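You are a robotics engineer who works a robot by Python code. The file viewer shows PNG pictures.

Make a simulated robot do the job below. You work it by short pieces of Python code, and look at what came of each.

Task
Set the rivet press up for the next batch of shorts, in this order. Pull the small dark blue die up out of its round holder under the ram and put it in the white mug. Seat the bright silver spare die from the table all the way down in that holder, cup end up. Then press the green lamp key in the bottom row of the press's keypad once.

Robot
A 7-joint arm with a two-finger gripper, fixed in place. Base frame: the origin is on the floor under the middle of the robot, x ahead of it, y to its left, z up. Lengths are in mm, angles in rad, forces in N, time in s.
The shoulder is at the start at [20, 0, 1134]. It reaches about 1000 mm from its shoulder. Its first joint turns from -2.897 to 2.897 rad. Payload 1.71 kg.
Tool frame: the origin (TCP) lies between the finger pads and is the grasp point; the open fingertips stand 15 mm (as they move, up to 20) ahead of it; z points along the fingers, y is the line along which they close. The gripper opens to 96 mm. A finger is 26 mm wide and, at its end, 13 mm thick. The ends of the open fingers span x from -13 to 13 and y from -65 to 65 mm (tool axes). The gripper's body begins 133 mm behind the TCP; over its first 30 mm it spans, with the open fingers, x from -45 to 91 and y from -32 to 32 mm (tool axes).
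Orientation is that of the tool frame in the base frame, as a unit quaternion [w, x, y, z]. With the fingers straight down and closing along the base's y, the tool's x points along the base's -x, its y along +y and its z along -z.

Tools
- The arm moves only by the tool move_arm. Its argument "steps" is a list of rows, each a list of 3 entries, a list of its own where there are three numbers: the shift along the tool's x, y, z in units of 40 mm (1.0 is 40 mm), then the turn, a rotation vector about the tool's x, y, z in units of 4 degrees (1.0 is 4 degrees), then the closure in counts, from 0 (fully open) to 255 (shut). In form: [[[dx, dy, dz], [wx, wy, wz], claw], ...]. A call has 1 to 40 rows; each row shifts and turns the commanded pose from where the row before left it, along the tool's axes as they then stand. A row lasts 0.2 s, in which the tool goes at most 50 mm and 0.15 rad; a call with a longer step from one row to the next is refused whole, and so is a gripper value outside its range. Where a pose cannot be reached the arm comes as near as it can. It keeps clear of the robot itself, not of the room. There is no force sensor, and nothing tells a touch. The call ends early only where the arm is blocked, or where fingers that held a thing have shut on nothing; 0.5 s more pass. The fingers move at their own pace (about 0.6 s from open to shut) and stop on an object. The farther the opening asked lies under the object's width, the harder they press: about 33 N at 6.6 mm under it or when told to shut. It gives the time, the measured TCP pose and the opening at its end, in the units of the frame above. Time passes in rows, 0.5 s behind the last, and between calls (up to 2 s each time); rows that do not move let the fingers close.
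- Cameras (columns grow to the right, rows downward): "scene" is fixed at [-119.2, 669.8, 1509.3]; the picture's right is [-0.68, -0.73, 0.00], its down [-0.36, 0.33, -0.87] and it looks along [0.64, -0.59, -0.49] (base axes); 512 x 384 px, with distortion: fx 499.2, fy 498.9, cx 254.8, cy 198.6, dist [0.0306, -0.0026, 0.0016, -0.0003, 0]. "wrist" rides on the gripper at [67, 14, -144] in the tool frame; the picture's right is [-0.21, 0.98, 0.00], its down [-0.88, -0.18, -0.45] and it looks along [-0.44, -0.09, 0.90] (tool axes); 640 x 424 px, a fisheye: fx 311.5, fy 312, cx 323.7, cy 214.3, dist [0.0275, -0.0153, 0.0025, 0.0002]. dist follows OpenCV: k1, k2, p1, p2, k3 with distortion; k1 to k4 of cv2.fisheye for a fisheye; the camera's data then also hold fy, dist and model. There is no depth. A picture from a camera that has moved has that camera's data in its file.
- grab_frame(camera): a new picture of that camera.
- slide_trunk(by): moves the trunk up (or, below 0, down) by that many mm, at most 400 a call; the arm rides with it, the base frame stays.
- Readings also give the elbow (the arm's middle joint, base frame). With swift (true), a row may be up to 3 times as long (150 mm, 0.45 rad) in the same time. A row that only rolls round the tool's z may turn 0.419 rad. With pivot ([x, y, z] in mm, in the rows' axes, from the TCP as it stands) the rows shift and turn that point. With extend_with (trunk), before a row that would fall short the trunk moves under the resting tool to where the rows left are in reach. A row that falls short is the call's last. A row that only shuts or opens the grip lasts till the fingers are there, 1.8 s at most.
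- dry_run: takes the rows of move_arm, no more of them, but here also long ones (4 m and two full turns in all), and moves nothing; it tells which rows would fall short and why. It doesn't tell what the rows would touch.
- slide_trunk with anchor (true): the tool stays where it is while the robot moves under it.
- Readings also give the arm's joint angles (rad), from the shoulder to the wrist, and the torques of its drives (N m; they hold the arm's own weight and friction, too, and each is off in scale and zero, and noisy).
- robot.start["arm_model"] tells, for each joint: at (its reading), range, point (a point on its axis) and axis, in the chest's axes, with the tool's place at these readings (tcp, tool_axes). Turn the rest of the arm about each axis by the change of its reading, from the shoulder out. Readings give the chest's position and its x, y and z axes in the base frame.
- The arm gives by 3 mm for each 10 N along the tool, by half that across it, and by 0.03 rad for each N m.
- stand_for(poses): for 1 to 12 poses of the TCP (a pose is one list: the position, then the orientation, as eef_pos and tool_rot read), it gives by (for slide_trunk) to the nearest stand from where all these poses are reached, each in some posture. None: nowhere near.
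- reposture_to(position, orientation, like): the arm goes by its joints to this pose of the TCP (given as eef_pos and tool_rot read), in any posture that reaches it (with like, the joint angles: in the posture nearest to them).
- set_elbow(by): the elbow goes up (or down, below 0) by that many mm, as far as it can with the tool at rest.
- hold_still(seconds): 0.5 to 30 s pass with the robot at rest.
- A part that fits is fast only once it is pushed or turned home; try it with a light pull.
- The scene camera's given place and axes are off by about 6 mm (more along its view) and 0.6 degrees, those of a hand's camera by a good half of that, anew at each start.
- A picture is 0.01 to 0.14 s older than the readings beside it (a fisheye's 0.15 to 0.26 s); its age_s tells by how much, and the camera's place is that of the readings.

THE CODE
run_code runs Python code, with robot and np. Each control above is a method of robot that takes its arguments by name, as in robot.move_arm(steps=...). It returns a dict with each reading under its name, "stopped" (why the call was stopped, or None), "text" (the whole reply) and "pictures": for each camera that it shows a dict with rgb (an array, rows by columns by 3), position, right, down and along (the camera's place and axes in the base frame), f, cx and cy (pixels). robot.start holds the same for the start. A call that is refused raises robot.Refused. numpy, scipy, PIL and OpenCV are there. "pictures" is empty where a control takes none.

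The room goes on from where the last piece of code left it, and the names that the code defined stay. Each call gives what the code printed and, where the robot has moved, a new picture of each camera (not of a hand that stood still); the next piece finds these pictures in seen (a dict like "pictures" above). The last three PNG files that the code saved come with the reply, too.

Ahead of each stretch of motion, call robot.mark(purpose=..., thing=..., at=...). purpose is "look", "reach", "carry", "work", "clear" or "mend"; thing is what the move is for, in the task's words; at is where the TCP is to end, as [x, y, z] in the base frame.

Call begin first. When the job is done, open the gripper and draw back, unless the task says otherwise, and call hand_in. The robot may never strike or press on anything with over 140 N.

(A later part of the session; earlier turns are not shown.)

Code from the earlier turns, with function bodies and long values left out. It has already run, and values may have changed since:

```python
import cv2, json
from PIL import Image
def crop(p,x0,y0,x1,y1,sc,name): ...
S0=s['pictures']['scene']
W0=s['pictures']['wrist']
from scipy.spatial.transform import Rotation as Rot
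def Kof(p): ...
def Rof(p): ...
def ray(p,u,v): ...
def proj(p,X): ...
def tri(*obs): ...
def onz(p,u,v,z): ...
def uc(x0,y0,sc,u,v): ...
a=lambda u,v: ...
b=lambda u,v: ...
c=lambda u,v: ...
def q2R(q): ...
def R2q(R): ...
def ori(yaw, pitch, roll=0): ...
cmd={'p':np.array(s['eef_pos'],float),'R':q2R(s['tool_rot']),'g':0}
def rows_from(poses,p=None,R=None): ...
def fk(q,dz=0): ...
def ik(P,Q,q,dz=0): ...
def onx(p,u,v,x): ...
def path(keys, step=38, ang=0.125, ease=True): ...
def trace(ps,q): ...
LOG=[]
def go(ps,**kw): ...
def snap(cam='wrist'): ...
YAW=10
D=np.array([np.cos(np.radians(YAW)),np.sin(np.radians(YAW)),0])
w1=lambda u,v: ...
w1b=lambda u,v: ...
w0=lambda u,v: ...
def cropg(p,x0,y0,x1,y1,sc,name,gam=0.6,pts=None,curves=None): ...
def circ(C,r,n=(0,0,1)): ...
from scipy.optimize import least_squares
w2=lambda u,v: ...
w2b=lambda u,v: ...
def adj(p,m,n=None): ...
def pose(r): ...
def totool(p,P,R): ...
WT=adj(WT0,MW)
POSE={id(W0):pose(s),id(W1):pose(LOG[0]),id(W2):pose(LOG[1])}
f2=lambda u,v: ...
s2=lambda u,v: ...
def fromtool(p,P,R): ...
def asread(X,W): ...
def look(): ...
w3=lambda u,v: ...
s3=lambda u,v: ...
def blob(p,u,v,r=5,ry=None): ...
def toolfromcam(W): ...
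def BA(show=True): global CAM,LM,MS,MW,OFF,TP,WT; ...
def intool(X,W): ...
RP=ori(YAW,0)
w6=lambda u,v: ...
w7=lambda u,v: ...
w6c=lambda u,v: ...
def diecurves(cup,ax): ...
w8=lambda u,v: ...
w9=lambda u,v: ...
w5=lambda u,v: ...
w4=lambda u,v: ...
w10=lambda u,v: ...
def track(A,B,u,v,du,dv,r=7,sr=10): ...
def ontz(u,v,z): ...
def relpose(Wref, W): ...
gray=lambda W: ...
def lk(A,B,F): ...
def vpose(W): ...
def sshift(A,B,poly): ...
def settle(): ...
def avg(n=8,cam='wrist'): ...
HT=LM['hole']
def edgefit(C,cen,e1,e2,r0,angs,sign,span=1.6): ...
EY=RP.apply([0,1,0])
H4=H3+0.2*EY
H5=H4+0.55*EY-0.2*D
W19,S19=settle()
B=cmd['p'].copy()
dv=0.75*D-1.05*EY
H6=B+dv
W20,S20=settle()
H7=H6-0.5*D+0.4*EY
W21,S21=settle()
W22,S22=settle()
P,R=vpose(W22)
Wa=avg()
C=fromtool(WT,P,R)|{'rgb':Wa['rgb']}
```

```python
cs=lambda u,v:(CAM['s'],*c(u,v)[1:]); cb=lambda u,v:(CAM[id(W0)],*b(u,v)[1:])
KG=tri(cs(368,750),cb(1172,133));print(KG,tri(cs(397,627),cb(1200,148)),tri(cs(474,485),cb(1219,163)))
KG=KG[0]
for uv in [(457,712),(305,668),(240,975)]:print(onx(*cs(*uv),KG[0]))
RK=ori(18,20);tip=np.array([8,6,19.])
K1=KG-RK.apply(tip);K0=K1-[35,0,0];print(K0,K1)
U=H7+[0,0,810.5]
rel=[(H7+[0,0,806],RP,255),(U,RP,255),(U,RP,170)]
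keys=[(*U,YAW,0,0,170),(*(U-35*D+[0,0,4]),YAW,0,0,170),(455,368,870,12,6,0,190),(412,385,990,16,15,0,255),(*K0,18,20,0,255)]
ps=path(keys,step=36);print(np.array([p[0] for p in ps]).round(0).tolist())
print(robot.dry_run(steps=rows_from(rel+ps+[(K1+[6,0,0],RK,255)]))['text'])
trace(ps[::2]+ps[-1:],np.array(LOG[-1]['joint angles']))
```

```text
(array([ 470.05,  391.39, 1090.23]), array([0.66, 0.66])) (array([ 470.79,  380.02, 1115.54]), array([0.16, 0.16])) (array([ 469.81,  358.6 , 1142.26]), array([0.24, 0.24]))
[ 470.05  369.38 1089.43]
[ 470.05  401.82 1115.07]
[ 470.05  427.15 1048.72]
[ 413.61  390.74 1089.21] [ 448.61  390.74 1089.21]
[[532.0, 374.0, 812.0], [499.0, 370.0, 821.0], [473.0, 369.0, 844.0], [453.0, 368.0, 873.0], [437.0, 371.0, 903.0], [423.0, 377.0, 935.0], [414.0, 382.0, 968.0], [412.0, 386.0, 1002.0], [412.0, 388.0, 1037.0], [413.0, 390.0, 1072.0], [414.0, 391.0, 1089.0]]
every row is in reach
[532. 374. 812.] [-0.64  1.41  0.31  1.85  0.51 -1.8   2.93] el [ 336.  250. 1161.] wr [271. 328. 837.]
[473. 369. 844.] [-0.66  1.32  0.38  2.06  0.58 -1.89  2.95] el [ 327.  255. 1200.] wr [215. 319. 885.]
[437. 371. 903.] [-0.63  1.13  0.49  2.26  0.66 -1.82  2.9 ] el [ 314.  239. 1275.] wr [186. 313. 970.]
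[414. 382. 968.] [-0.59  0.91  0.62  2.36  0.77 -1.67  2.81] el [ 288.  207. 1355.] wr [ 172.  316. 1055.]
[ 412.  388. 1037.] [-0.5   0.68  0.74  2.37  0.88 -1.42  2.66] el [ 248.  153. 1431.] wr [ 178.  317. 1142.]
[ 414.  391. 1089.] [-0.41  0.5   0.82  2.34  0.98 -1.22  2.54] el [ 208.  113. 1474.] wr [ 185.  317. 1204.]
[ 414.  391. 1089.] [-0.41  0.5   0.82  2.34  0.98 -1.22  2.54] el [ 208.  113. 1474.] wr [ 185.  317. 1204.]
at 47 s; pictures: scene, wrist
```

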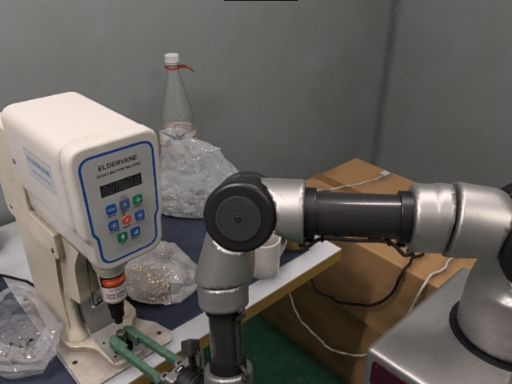

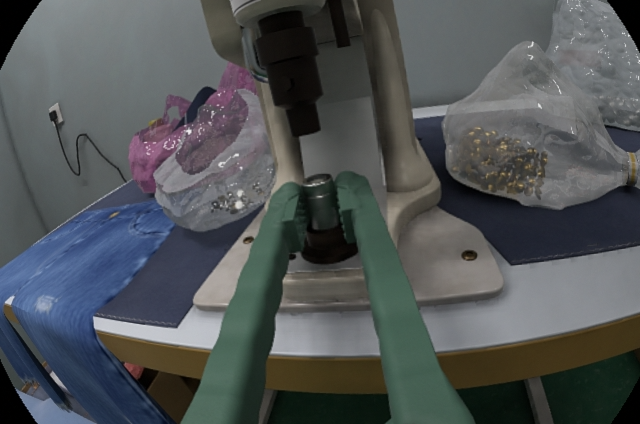

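```python
robot.mark(purpose='clear',thing='bright silver spare die',at=ps[1][0].tolist())
r=go(rel+ps[:2]);W23,S23=settle()
P,R=pose(LOG[-1]);C=fromtool(WT,P,R)|{'rgb':W23['rgb']}
ob={k:blob(W23,*proj(C,LM[k])[0],*rr)[1:] for k,rr in (('sFR',(5,4)),('sFL',(5,4)),('pR',(9,7)))}
f=least_squares(lambda x:np.r_[np.concatenate([proj(fromtool(WT,P+x,R),LM[k])[0]-ob[k] for k in ob])/.3,x/1.],np.zeros(3));print(f.x,f.fun)
C=fromtool(WT,P+f.x,R)|{'rgb':avg()['rgb']}
cropg(C,285,130,385,250,9,'a.png',.6,curves=[circ(LM['dietop'],8)])
cropg(S23,100,305,160,365,14,'b.png',.8);cropg(S0,100,305,160,365,14,'c.png',.8)
```

```text
time_s: 48.2
eef_pos: [498.8, 370.1, 819.7]
tool_rot: [-0.063, 0.708, 0.065, 0.701]
finger_gap: 31.9
joint angles: [-0.681, 1.424, 0.325, 1.927, 0.55, -1.916, 2.965]
joint torques: [0.14, -26.16, 3.0, -0.16, -0.17, -1.5, 0.07]
 stopped None chest [20.0, 1.0, 1125.2] elbow [324.8, 264.7, 1149.5]
cmd [498.86 370.05 821.08] err [-0.06  0.05 -1.38] rot err deg [-0.12  0.02  0.21]
48.7 [499.1, 371.2, 822.4] 31.9 [-0.06, -25.6, 2.69, -0.14, -0.21, -1.53, 0.13]
[ 0.91  0.36 -0.51] [ 1.92 -1.46 -0.62  0.57 -1.53  0.96  0.91  0.36 -0.51]
at 49 s; pictures: scene, wrist, a.png, b.png, c.png
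```

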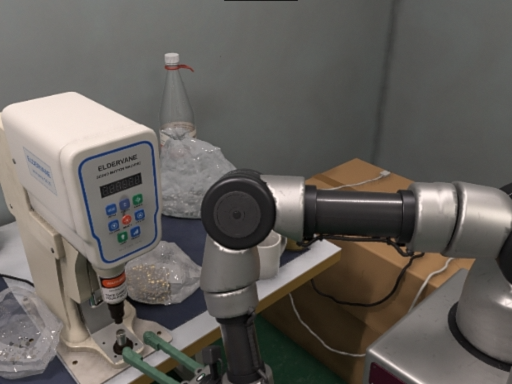

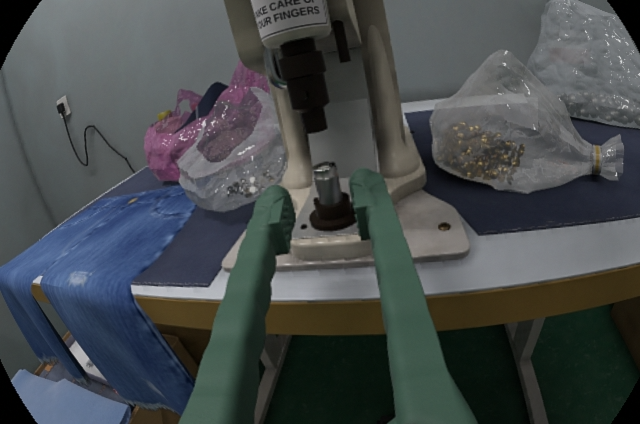

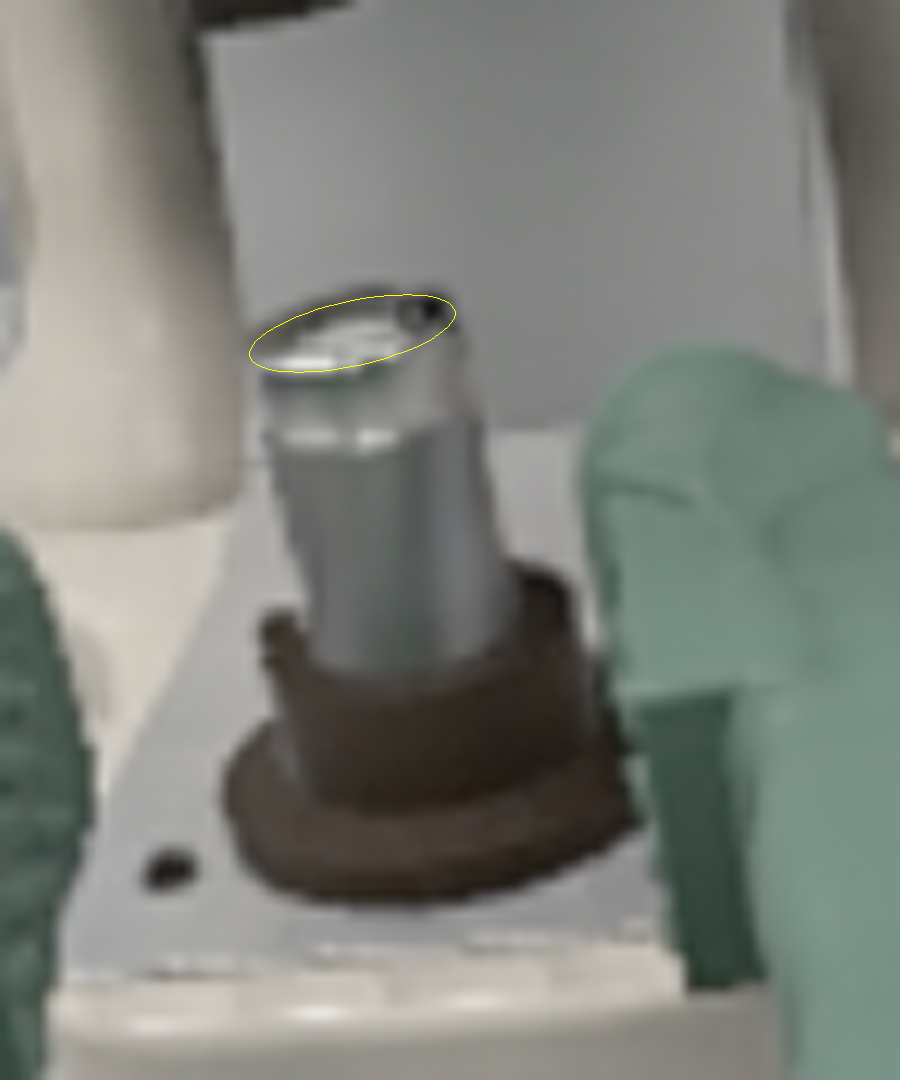

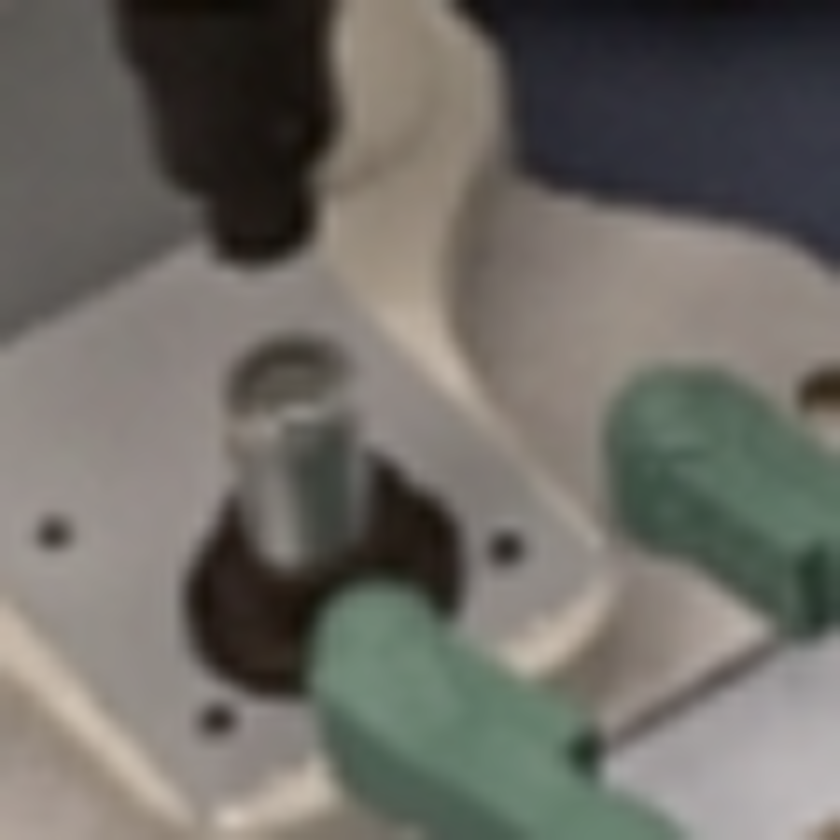

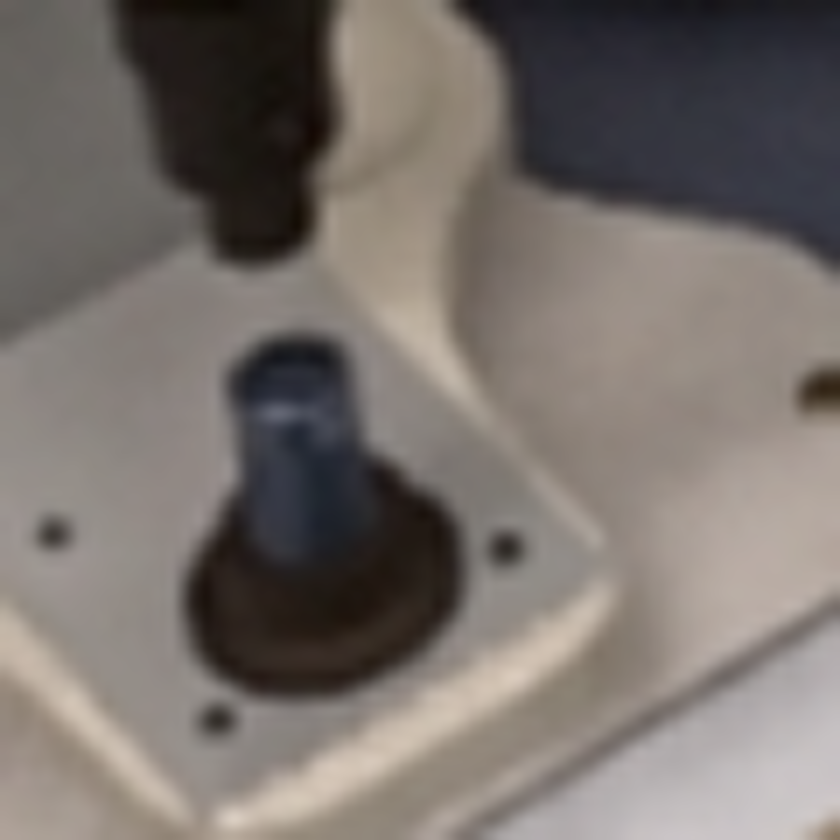

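```python
robot.mark(purpose='reach',thing='green lamp key',at=K0.tolist())
r=go(ps[2:9]);W24,S24=settle()
cropg(W24,220,0,400,200,6,'a.png',.8)
cropg(S24,90,190,200,290,10,'b.png',.8)
```

```text
time_s: 50.5
eef_pos: [411.2, 390.9, 1036.5]
tool_rot: [-0.088, 0.798, 0.122, 0.584]
finger_gap: 0.0
joint angles: [-0.552, 0.744, 0.731, 2.396, 0.871, -1.541, 2.714]
joint torques: [-0.26, -19.87, 3.59, -2.13, -0.62, -1.37, 0.15]
 stopped None chest [19.5, -0.2, 1132.9] elbow [256.2, 175.7, 1411.4]
cmd [ 412.18  388.43 1037.07] err [-0.98  2.47 -0.57] rot err deg [-0.11 -0.03  0.22]
51.0 [411.2, 390.8, 1036.1] 0.0 [-0.01, -19.59, 3.8, -2.11, -0.57, -1.38, 0.15]
at 51 s; pictures: scene, wrist, a.png, b.png
```

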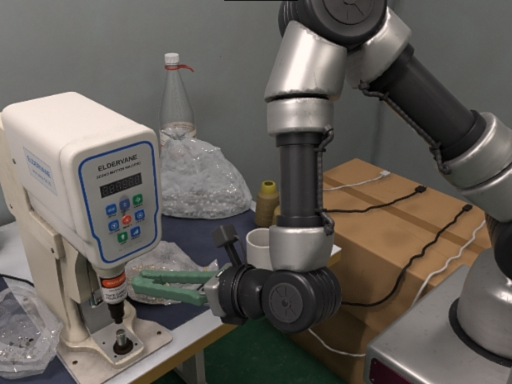

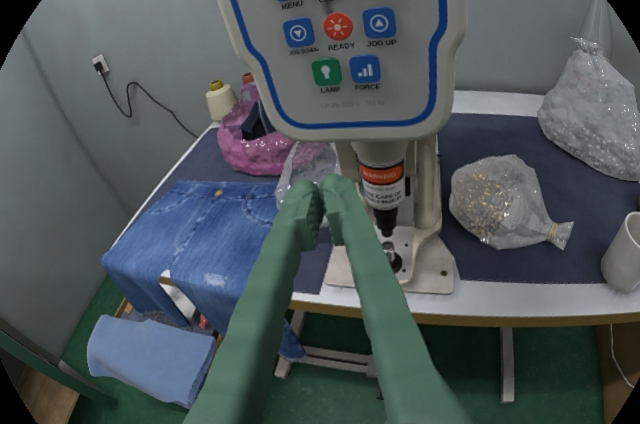

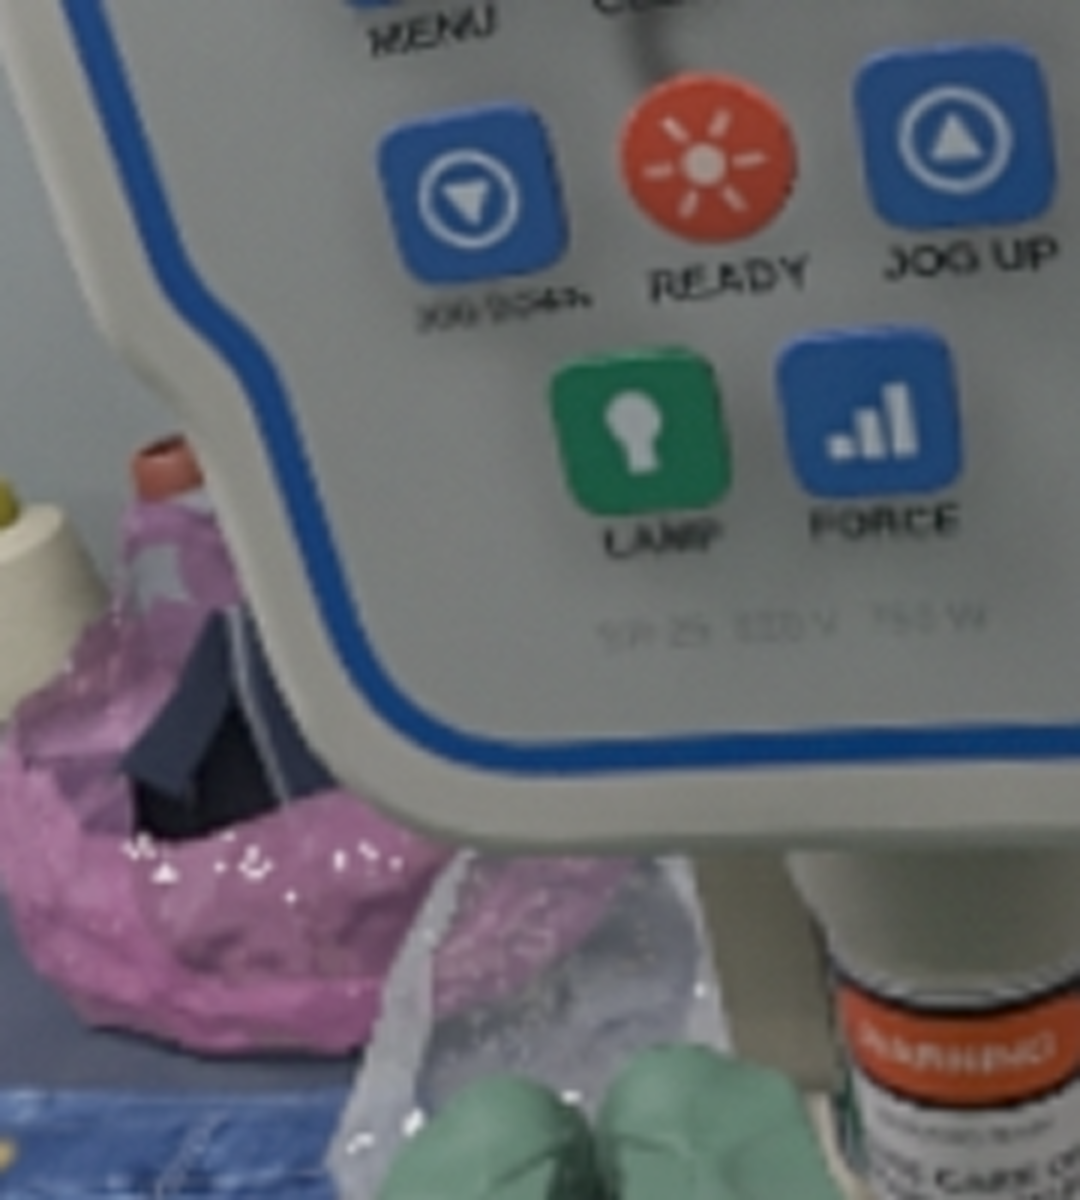

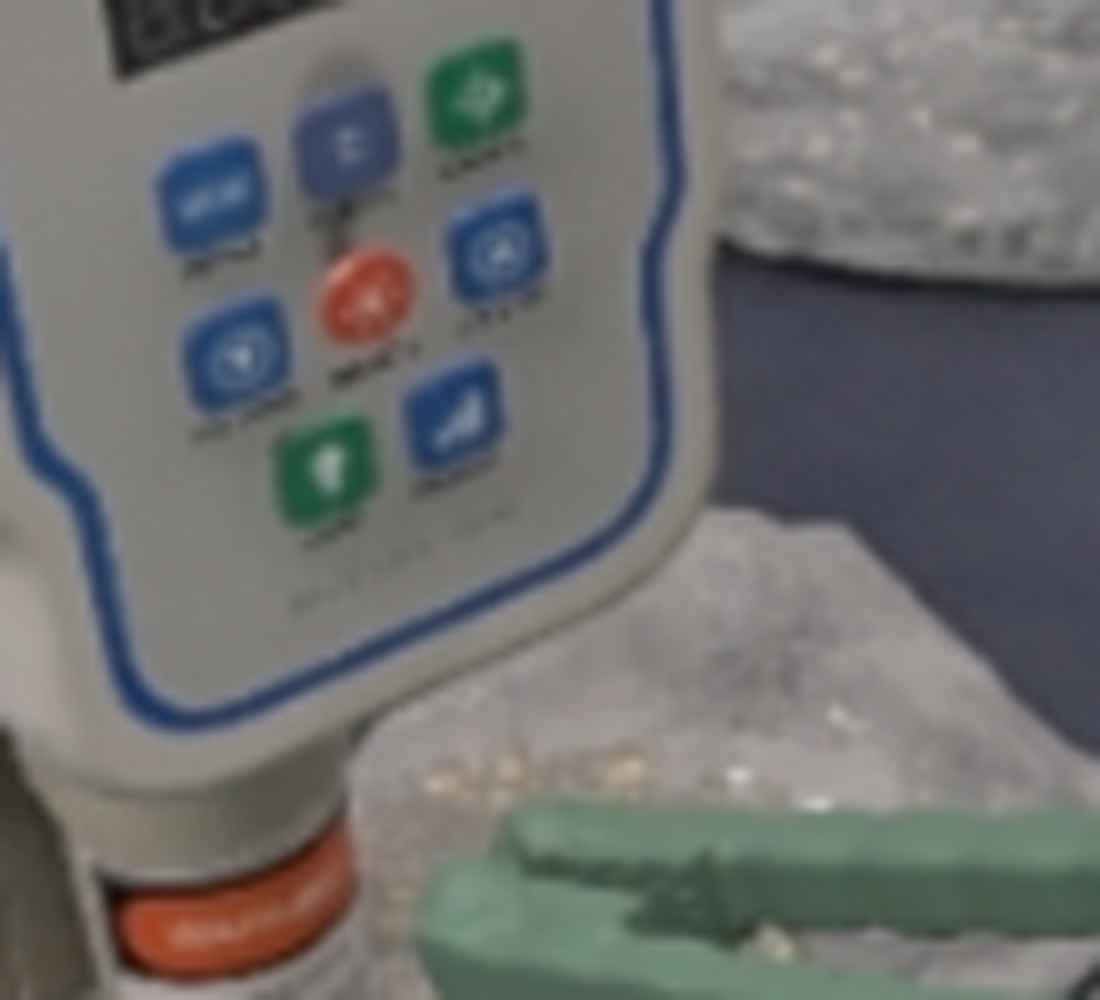

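```python
r=go(ps[9:]);W25,S25=settle()
cropg(W25,230,40,410,240,6,'a.png',.8)
cropg(S25,90,190,200,290,10,'b.png',.8)
```

```text
time_s: 51.9
eef_pos: [414.3, 392.7, 1089.4]
tool_rot: [-0.09, 0.81, 0.13, 0.565]
finger_gap: 0.0
joint angles: [-0.469, 0.56, 0.812, 2.381, 0.967, -1.34, 2.599]
joint torques: [-0.21, -17.54, 3.08, -3.51, -0.72, -1.29, 0.14]
 stopped None chest [19.3, 0.1, 1132.9] elbow [216.5, 129.1, 1462.3]
cmd [ 413.61  390.74 1089.21] err [0.69 1.96 0.19] rot err deg [-0.13  0.19  0.19]
52.4 [414.3, 392.3, 1089.4] 0.0 [0.08, -17.58, 3.35, -3.65, -0.67, -1.24, 0.11]
at 52 s; pictures: scene, wrist, a.png, b.png
```

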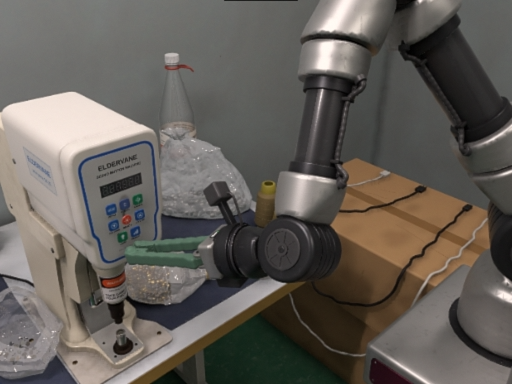

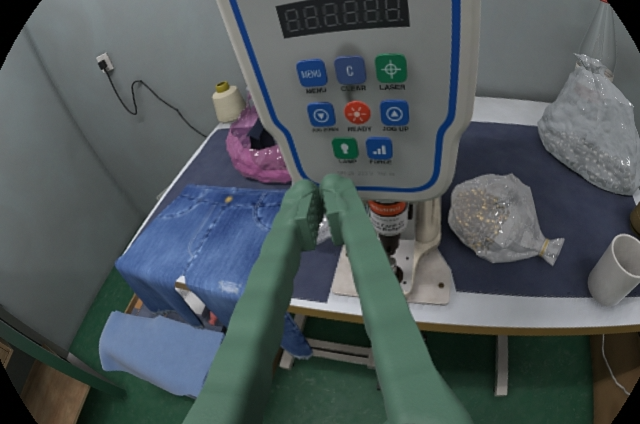

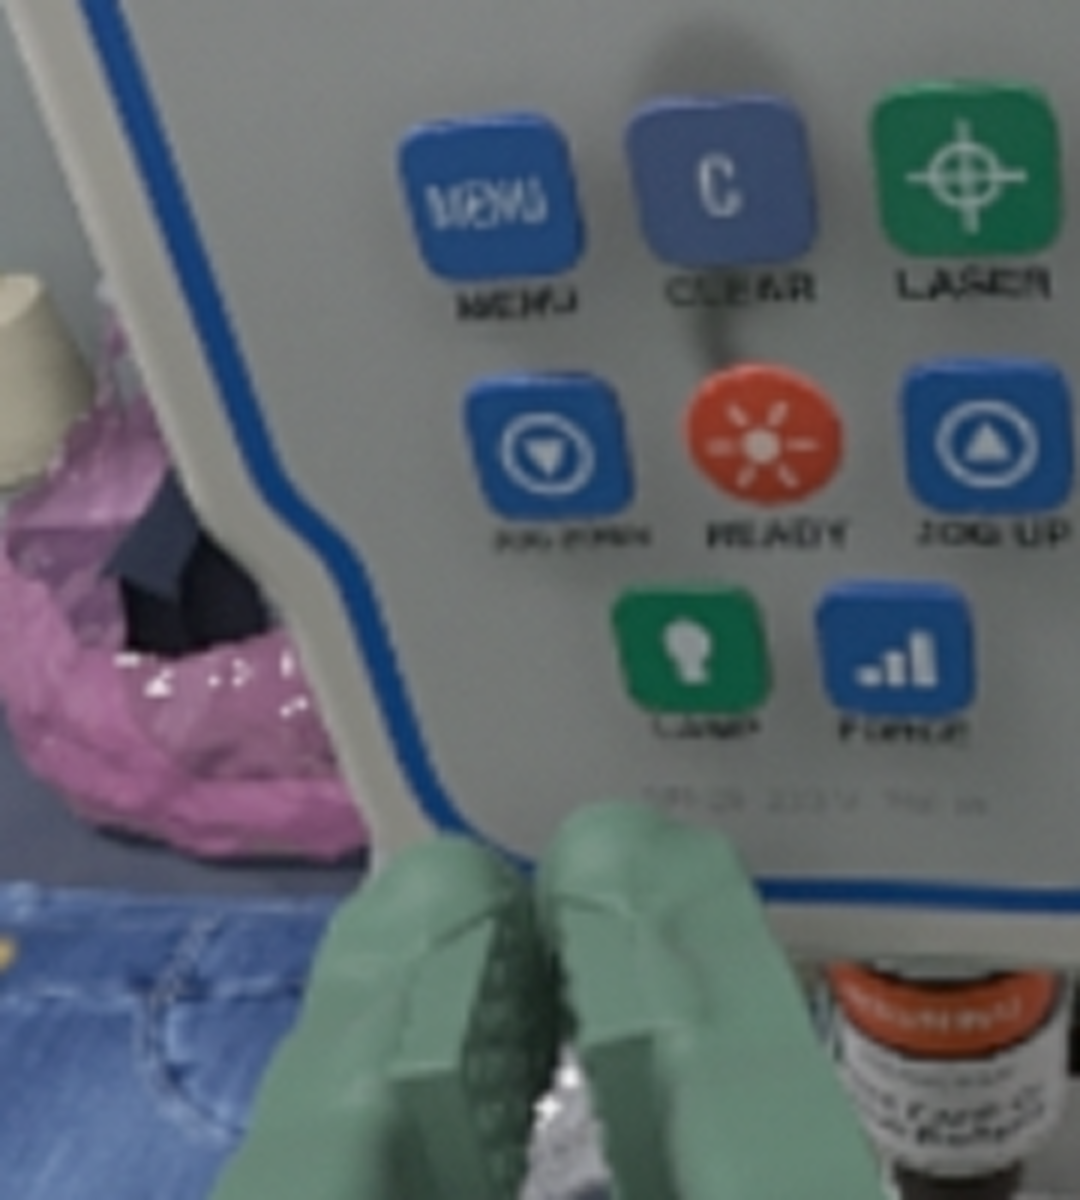

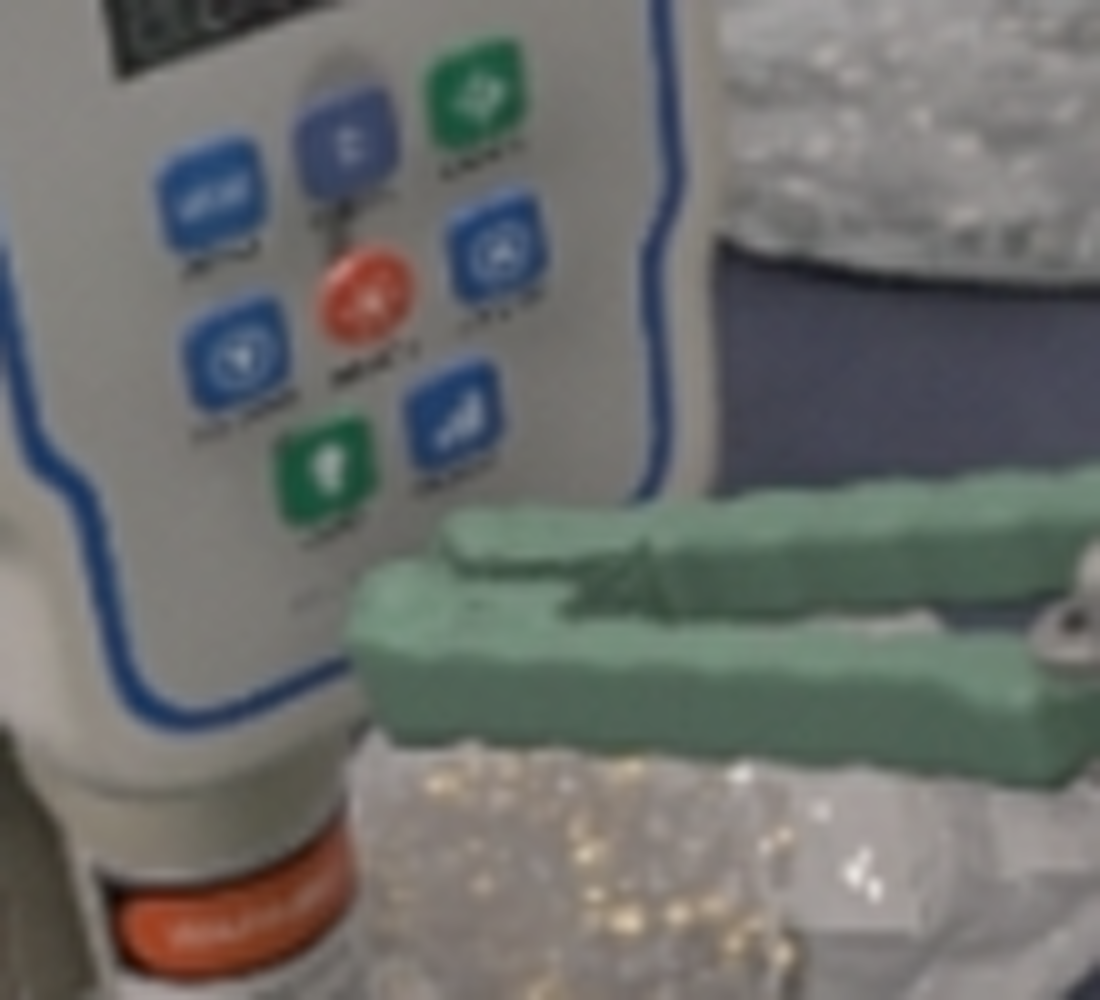

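```python
def bestpose(W):
    Ps=[POSE[id(W)],toolfromcam(W)];return np.mean([p for p,_ in Ps],0),Rot.concatenate([r for _,r in Ps]).mean()
P24,R24=bestpose(W24);P25,R25=bestpose(W25);print(P24,P25)
C24=fromtool(WT,P24,R24)|{'rgb':W24['rgb']};C25=fromtool(WT,P25,R25)|{'rgb':W25['rgb']}
k24=lambda u,v:(C24,*uc(220,0,6,u,v));k25=lambda u,v:(C25,*uc(230,40,6,u,v));ks=lambda u,v:(CAM['s'],*uc(90,190,10,u,v))
KEY={}
for n,o in dict(lamp=[k24(637,432),k25(690,651),ks(328,471)],force=[k24(869,415),k25(896,652),ks(457,417)],ready=[k24(705,163),k25(762,444),ks(372,299)],down=[k24(468,199),k25(547,453),ks(240,356)],up=[k24(955,140),k25(987,444),ks(500,250)]).items():
    KEY[n]=tri(*o)[0];print(n,tri(*o),tri(*o[:2])[0])
print('label',tri(k24(728,279),k25(778,536),ks(375,365)),tri(k24(662,540),k25(706,725),ks(335,533)))
print('lamp edges',onx(*k25(620,650),KEY['lamp'][0]),onx(*k25(765,650),KEY['lamp'][0]),'force left',onx(*k25(820,650),KEY['lamp'][0]))
for uv in [(545,850),(575,812),(620,800),(665,815),(715,830),(735,865),(440,838),(385,865)]:
    t=onx(WT,*uc(230,40,6,*uv),8);print(uv,t,R25.apply(t))
pts=[[x,y,20] for x in(-8,8) for y in(-17,-7,7,17)]
cropg(CAM['s']|{'rgb':S25['rgb']},110,225,170,275,16,'b.png',.8,pts=P25+R25.apply(pts))
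```

```text
[ 411.45  391.14 1036.89] [ 414.44  392.79 1089.54]
lamp (array([ 468.52,  391.38, 1089.29]), array([0.85, 0.31, 1.08])) [ 469.39  391.88 1088.24]
force (array([ 468.48,  369.72, 1089.13]), array([0.98, 0.18, 1.07])) [ 470.11  370.24 1087.7 ]
ready (array([ 469.07,  380.45, 1113.92]), array([1.11, 0.57, 1.63])) [ 469.74  381.   1112.86]
down (array([ 468.8 ,  402.07, 1113.81]), array([1.05, 0.45, 1.43])) [ 469.55  402.72 1112.8 ]
up (array([ 468.95,  359.  , 1113.63]), array([1.02, 0.54, 1.5 ])) [ 469.45  359.41 1112.71]
label (array([ 470.26,  380.71, 1102.45]), array([0.81, 0.45, 1.13])) (array([ 469.57,  391.43, 1077.9 ]), array([1.02, 0.23, 0.81]))
lamp edges [ 468.52  398.9  1089.12] [ 468.52  383.3  1089.06] force left [ 468.52  377.52 1089.08]
(545, 850) [ 8.    1.19 21.1 ] [21.81  5.93  0.26]
(575, 812) [ 8.    4.1  30.09] [30.73  5.8  -2.83]
(620, 800) [ 8.    8.6  31.04] [32.99  1.8  -3.15]
(665, 815) [ 8.   12.74 24.28] [28.26 -4.11 -0.82]
(715, 830) [ 8.   17.05 17.77] [ 23.79 -10.12   1.42]
(735, 865) [ 8.   18.1   8.33] [ 15.7  -13.88   4.66]
(440, 838) [ 8.   -9.46 30.33] [26.71 18.75 -2.92]
(385, 865) [  8.   -14.64  25.74] [21.   22.32 -1.35]
at 52 s; pictures: b.png
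```

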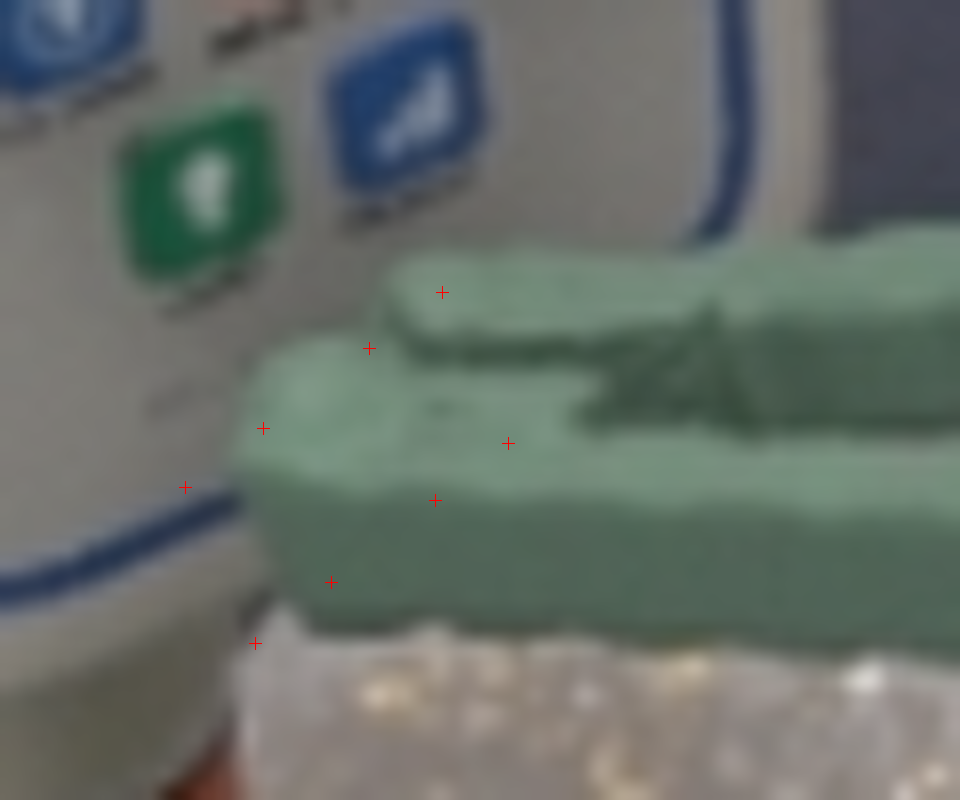

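```python
off=np.array([0.8,2.0,0.3])
KP=np.array([442,398,1088.6])-off
robot.mark(purpose='reach',thing='green lamp key',at=KP.tolist())
p0=cmd['p'].copy()
r=go([(p0+(KP-p0)*np.array(t),RK,255) for t in ([.35,.5,.5],[.75,.95,.95],[1,1,1])]);W26,S26=settle()
P,R=bestpose(W26);print(P,'key in tool',R.inv().apply(np.array([469,391.7,1088.6])-P))
cropg(W26,270,110,400,230,8,'a.png',.8)
cropg(S26,100,205,160,265,14,'b.png',.8)
```

```text
time_s: 53.5
eef_pos: [439.5, 396.5, 1089.4]
tool_rot: [-0.09, 0.809, 0.13, 0.566]
finger_gap: 0.0
joint angles: [-0.436, 0.578, 0.785, 2.332, 0.918, -1.297, 2.569]
joint torques: [-0.09, -18.94, 3.55, -3.73, -0.76, -1.28, 0.15]
 stopped None chest [19.1, -0.2, 1133.0] elbow [226.3, 126.1, 1456.9]
cmd [ 441.2  396.  1088.3] err [-1.7  0.5  1.1] rot err deg [-0.1   0.03  0.2 ]
54.0 [439.5, 396.6, 1089.2] 0.0 [0.12, -18.36, 3.63, -3.74, -0.64, -1.19, 0.1]
[ 440.22  396.82 1088.68] key in tool [ 8.74 13.83 24.22]
at 54 s; pictures: scene, wrist, a.png, b.png
```

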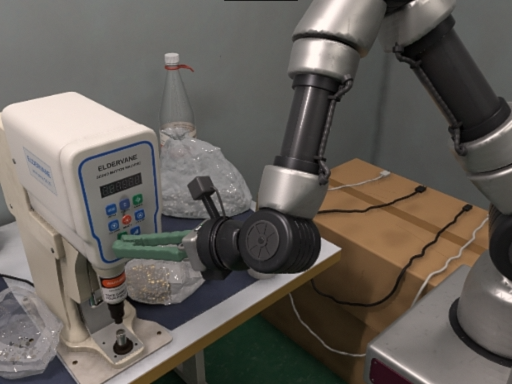

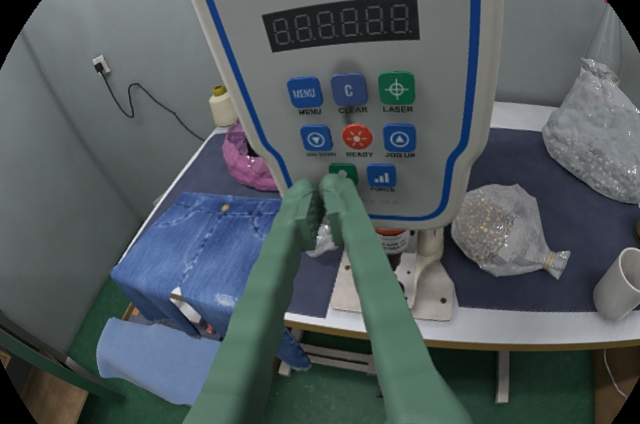

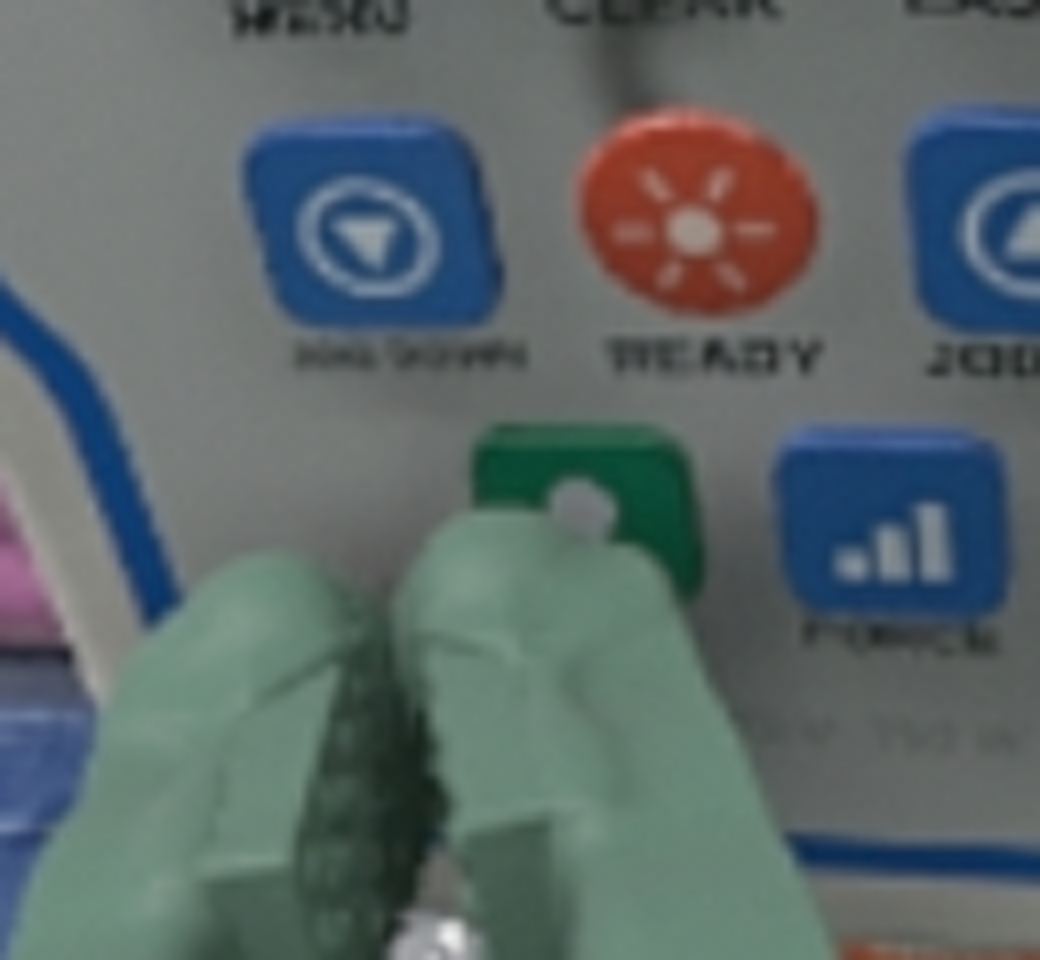

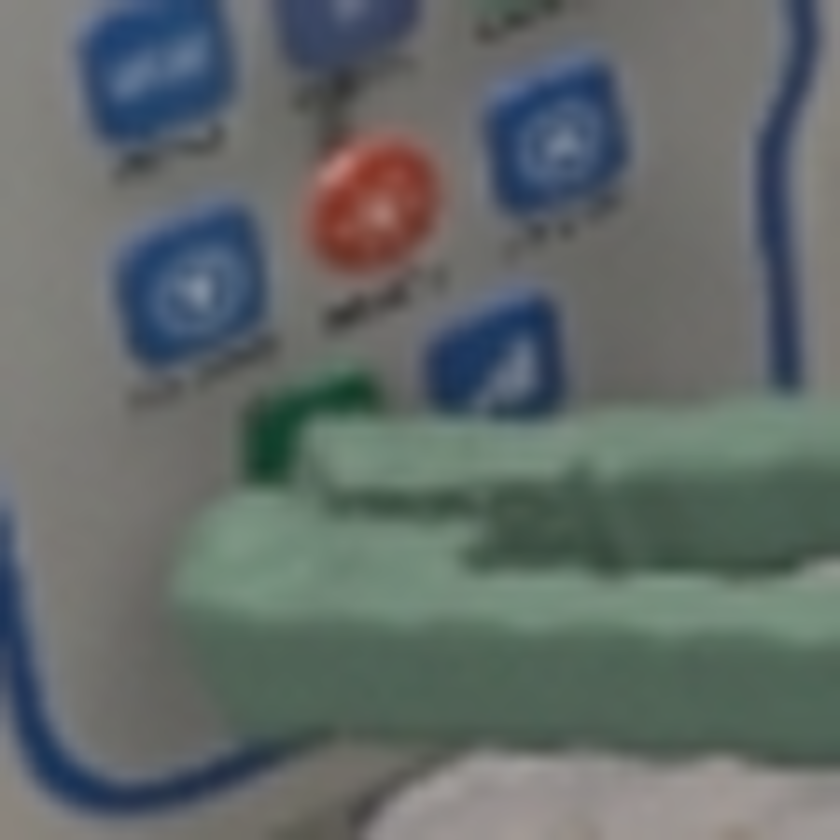

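```python
tq0=np.mean([LOG[-1]['joint torques'],LOG[-2]['joint torques']],0)
robot.mark(purpose='work',thing='green lamp key',at=(KP+[11.5,0,0]).tolist())
r=go([(KP+[d,0,0],RK,255) for d in (4,7,9.5,11.5)]);W27,S27=settle()
def force():
    tq=np.mean([LOG[-1]['joint torques'],LOG[-2]['joint torques']],0)-tq0
    p,R,pts,axs=fk(LOG[-1]['joint angles']);p=p+R@[6,12,18];J=np.array([np.cross(a_,p-o)/1000 for o,a_ in zip(pts,axs)]);w=1/np.array([.3,.7,.2,.2,.06,.06,.03])
    return np.linalg.lstsq(J*w[:,None],tq*w,rcond=None)[0]
print('force',force(),bestpose(W27)[0])
cropg(W27,270,110,400,230,8,'a.png',.8)
cropg(S27,100,205,160,265,14,'b.png',.8)
```

```text
time_s: 55.0
eef_pos: [448.1, 396.5, 1088.5]
tool_rot: [-0.091, 0.809, 0.13, 0.566]
finger_gap: 0.0
joint angles: [-0.421, 0.579, 0.78, 2.32, 0.899, -1.274, 2.562]
joint torques: [4.34, -18.08, -0.12, -6.37, -0.38, -1.98, 0.04]
 stopped None chest [17.1, 0.3, 1133.7] elbow [228.9, 122.6, 1456.4]
cmd [ 452.7  396.  1088.3] err [-4.6  0.5  0.2] rot err deg [-0.01  0.04  0.26]
55.5 [448.2, 396.5, 1088.5] 0.0 [4.03, -18.55, 0.18, -5.85, -0.18, -2.07, 0.11]
force [10.67  0.2  -2.44] [ 448.86  397.35 1088.63]
at 56 s; pictures: scene, wrist, a.png, b.png
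```

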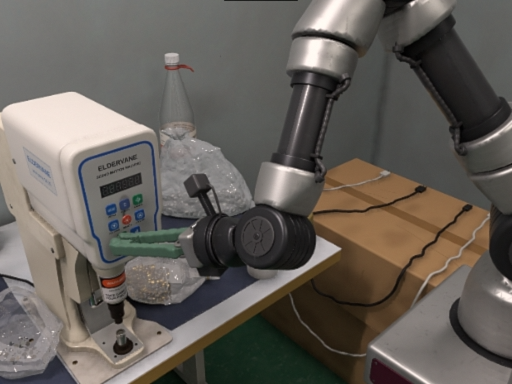

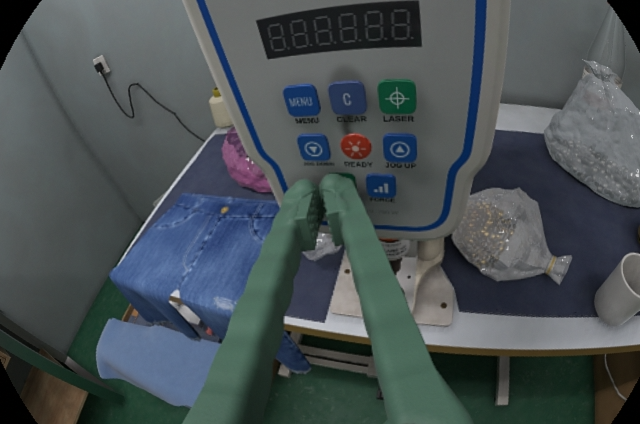

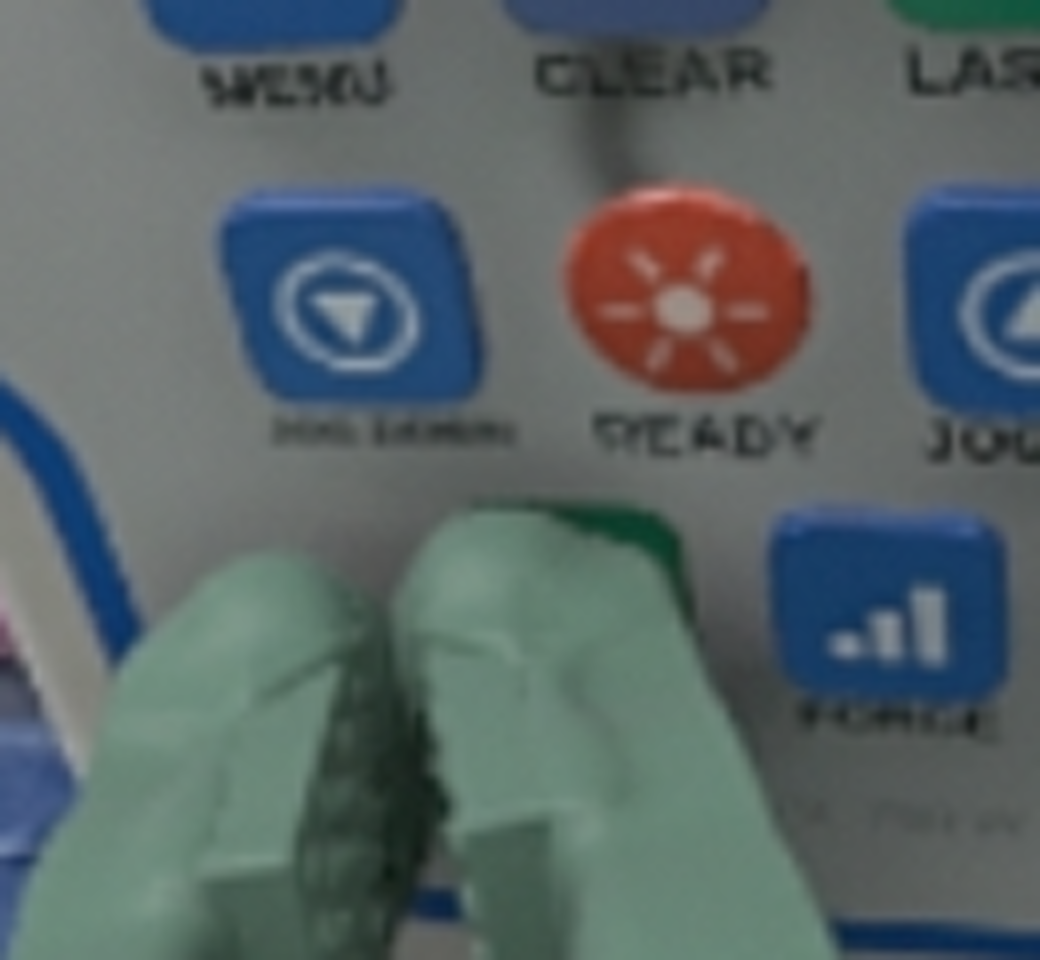

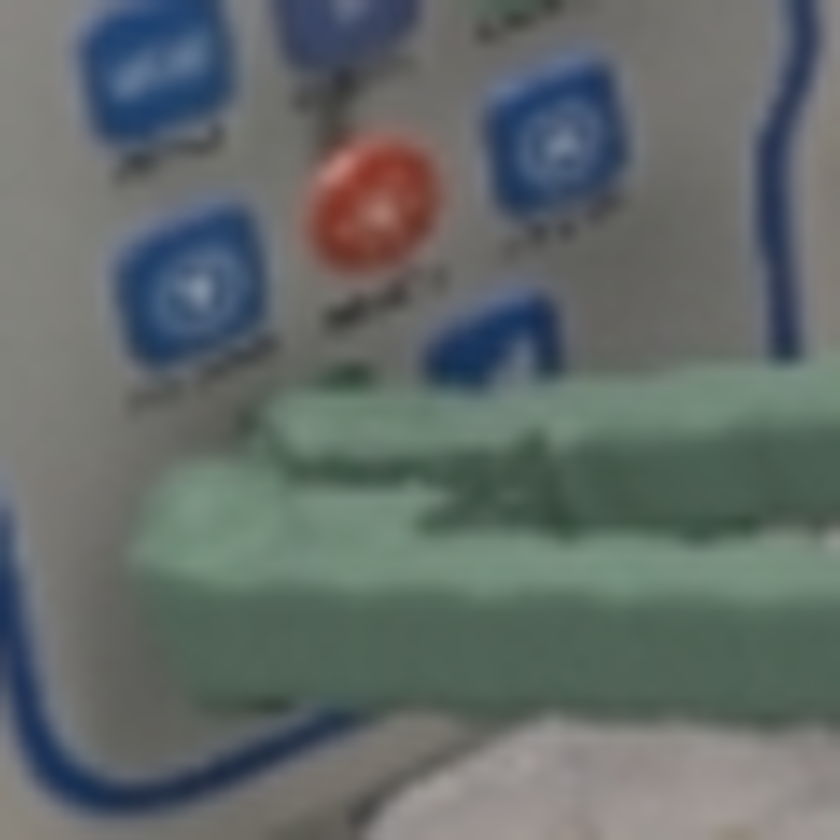

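```python
Wa=avg();cropg(Wa,315,160,405,205,14,'a.png',.7)
cropg(W26,315,150,405,195,14,'b.png',.7)
Sa=avg(6,'scene')
A_=np.hstack([S25['rgb'][240:384,30:200],S26['rgb'][240:384,30:200],Sa['rgb'][240:384,30:200].astype(np.uint8)])
Image.fromarray(cv2.resize(A_,None,fx=3,fy=3,interpolation=cv2.INTER_CUBIC)).save('c.png')
for S in (S0,S25,S26,Sa):print(S['rgb'][330:340,98:110].mean(),S['rgb'][100:110,40:80].mean())
```

```text
117.07222222222222 228.8775
119.45 228.905
119.60277777777777 228.98083333333332
119.81574074074074 229.00875
at 56 s; pictures: a.png, b.png, c.png
```

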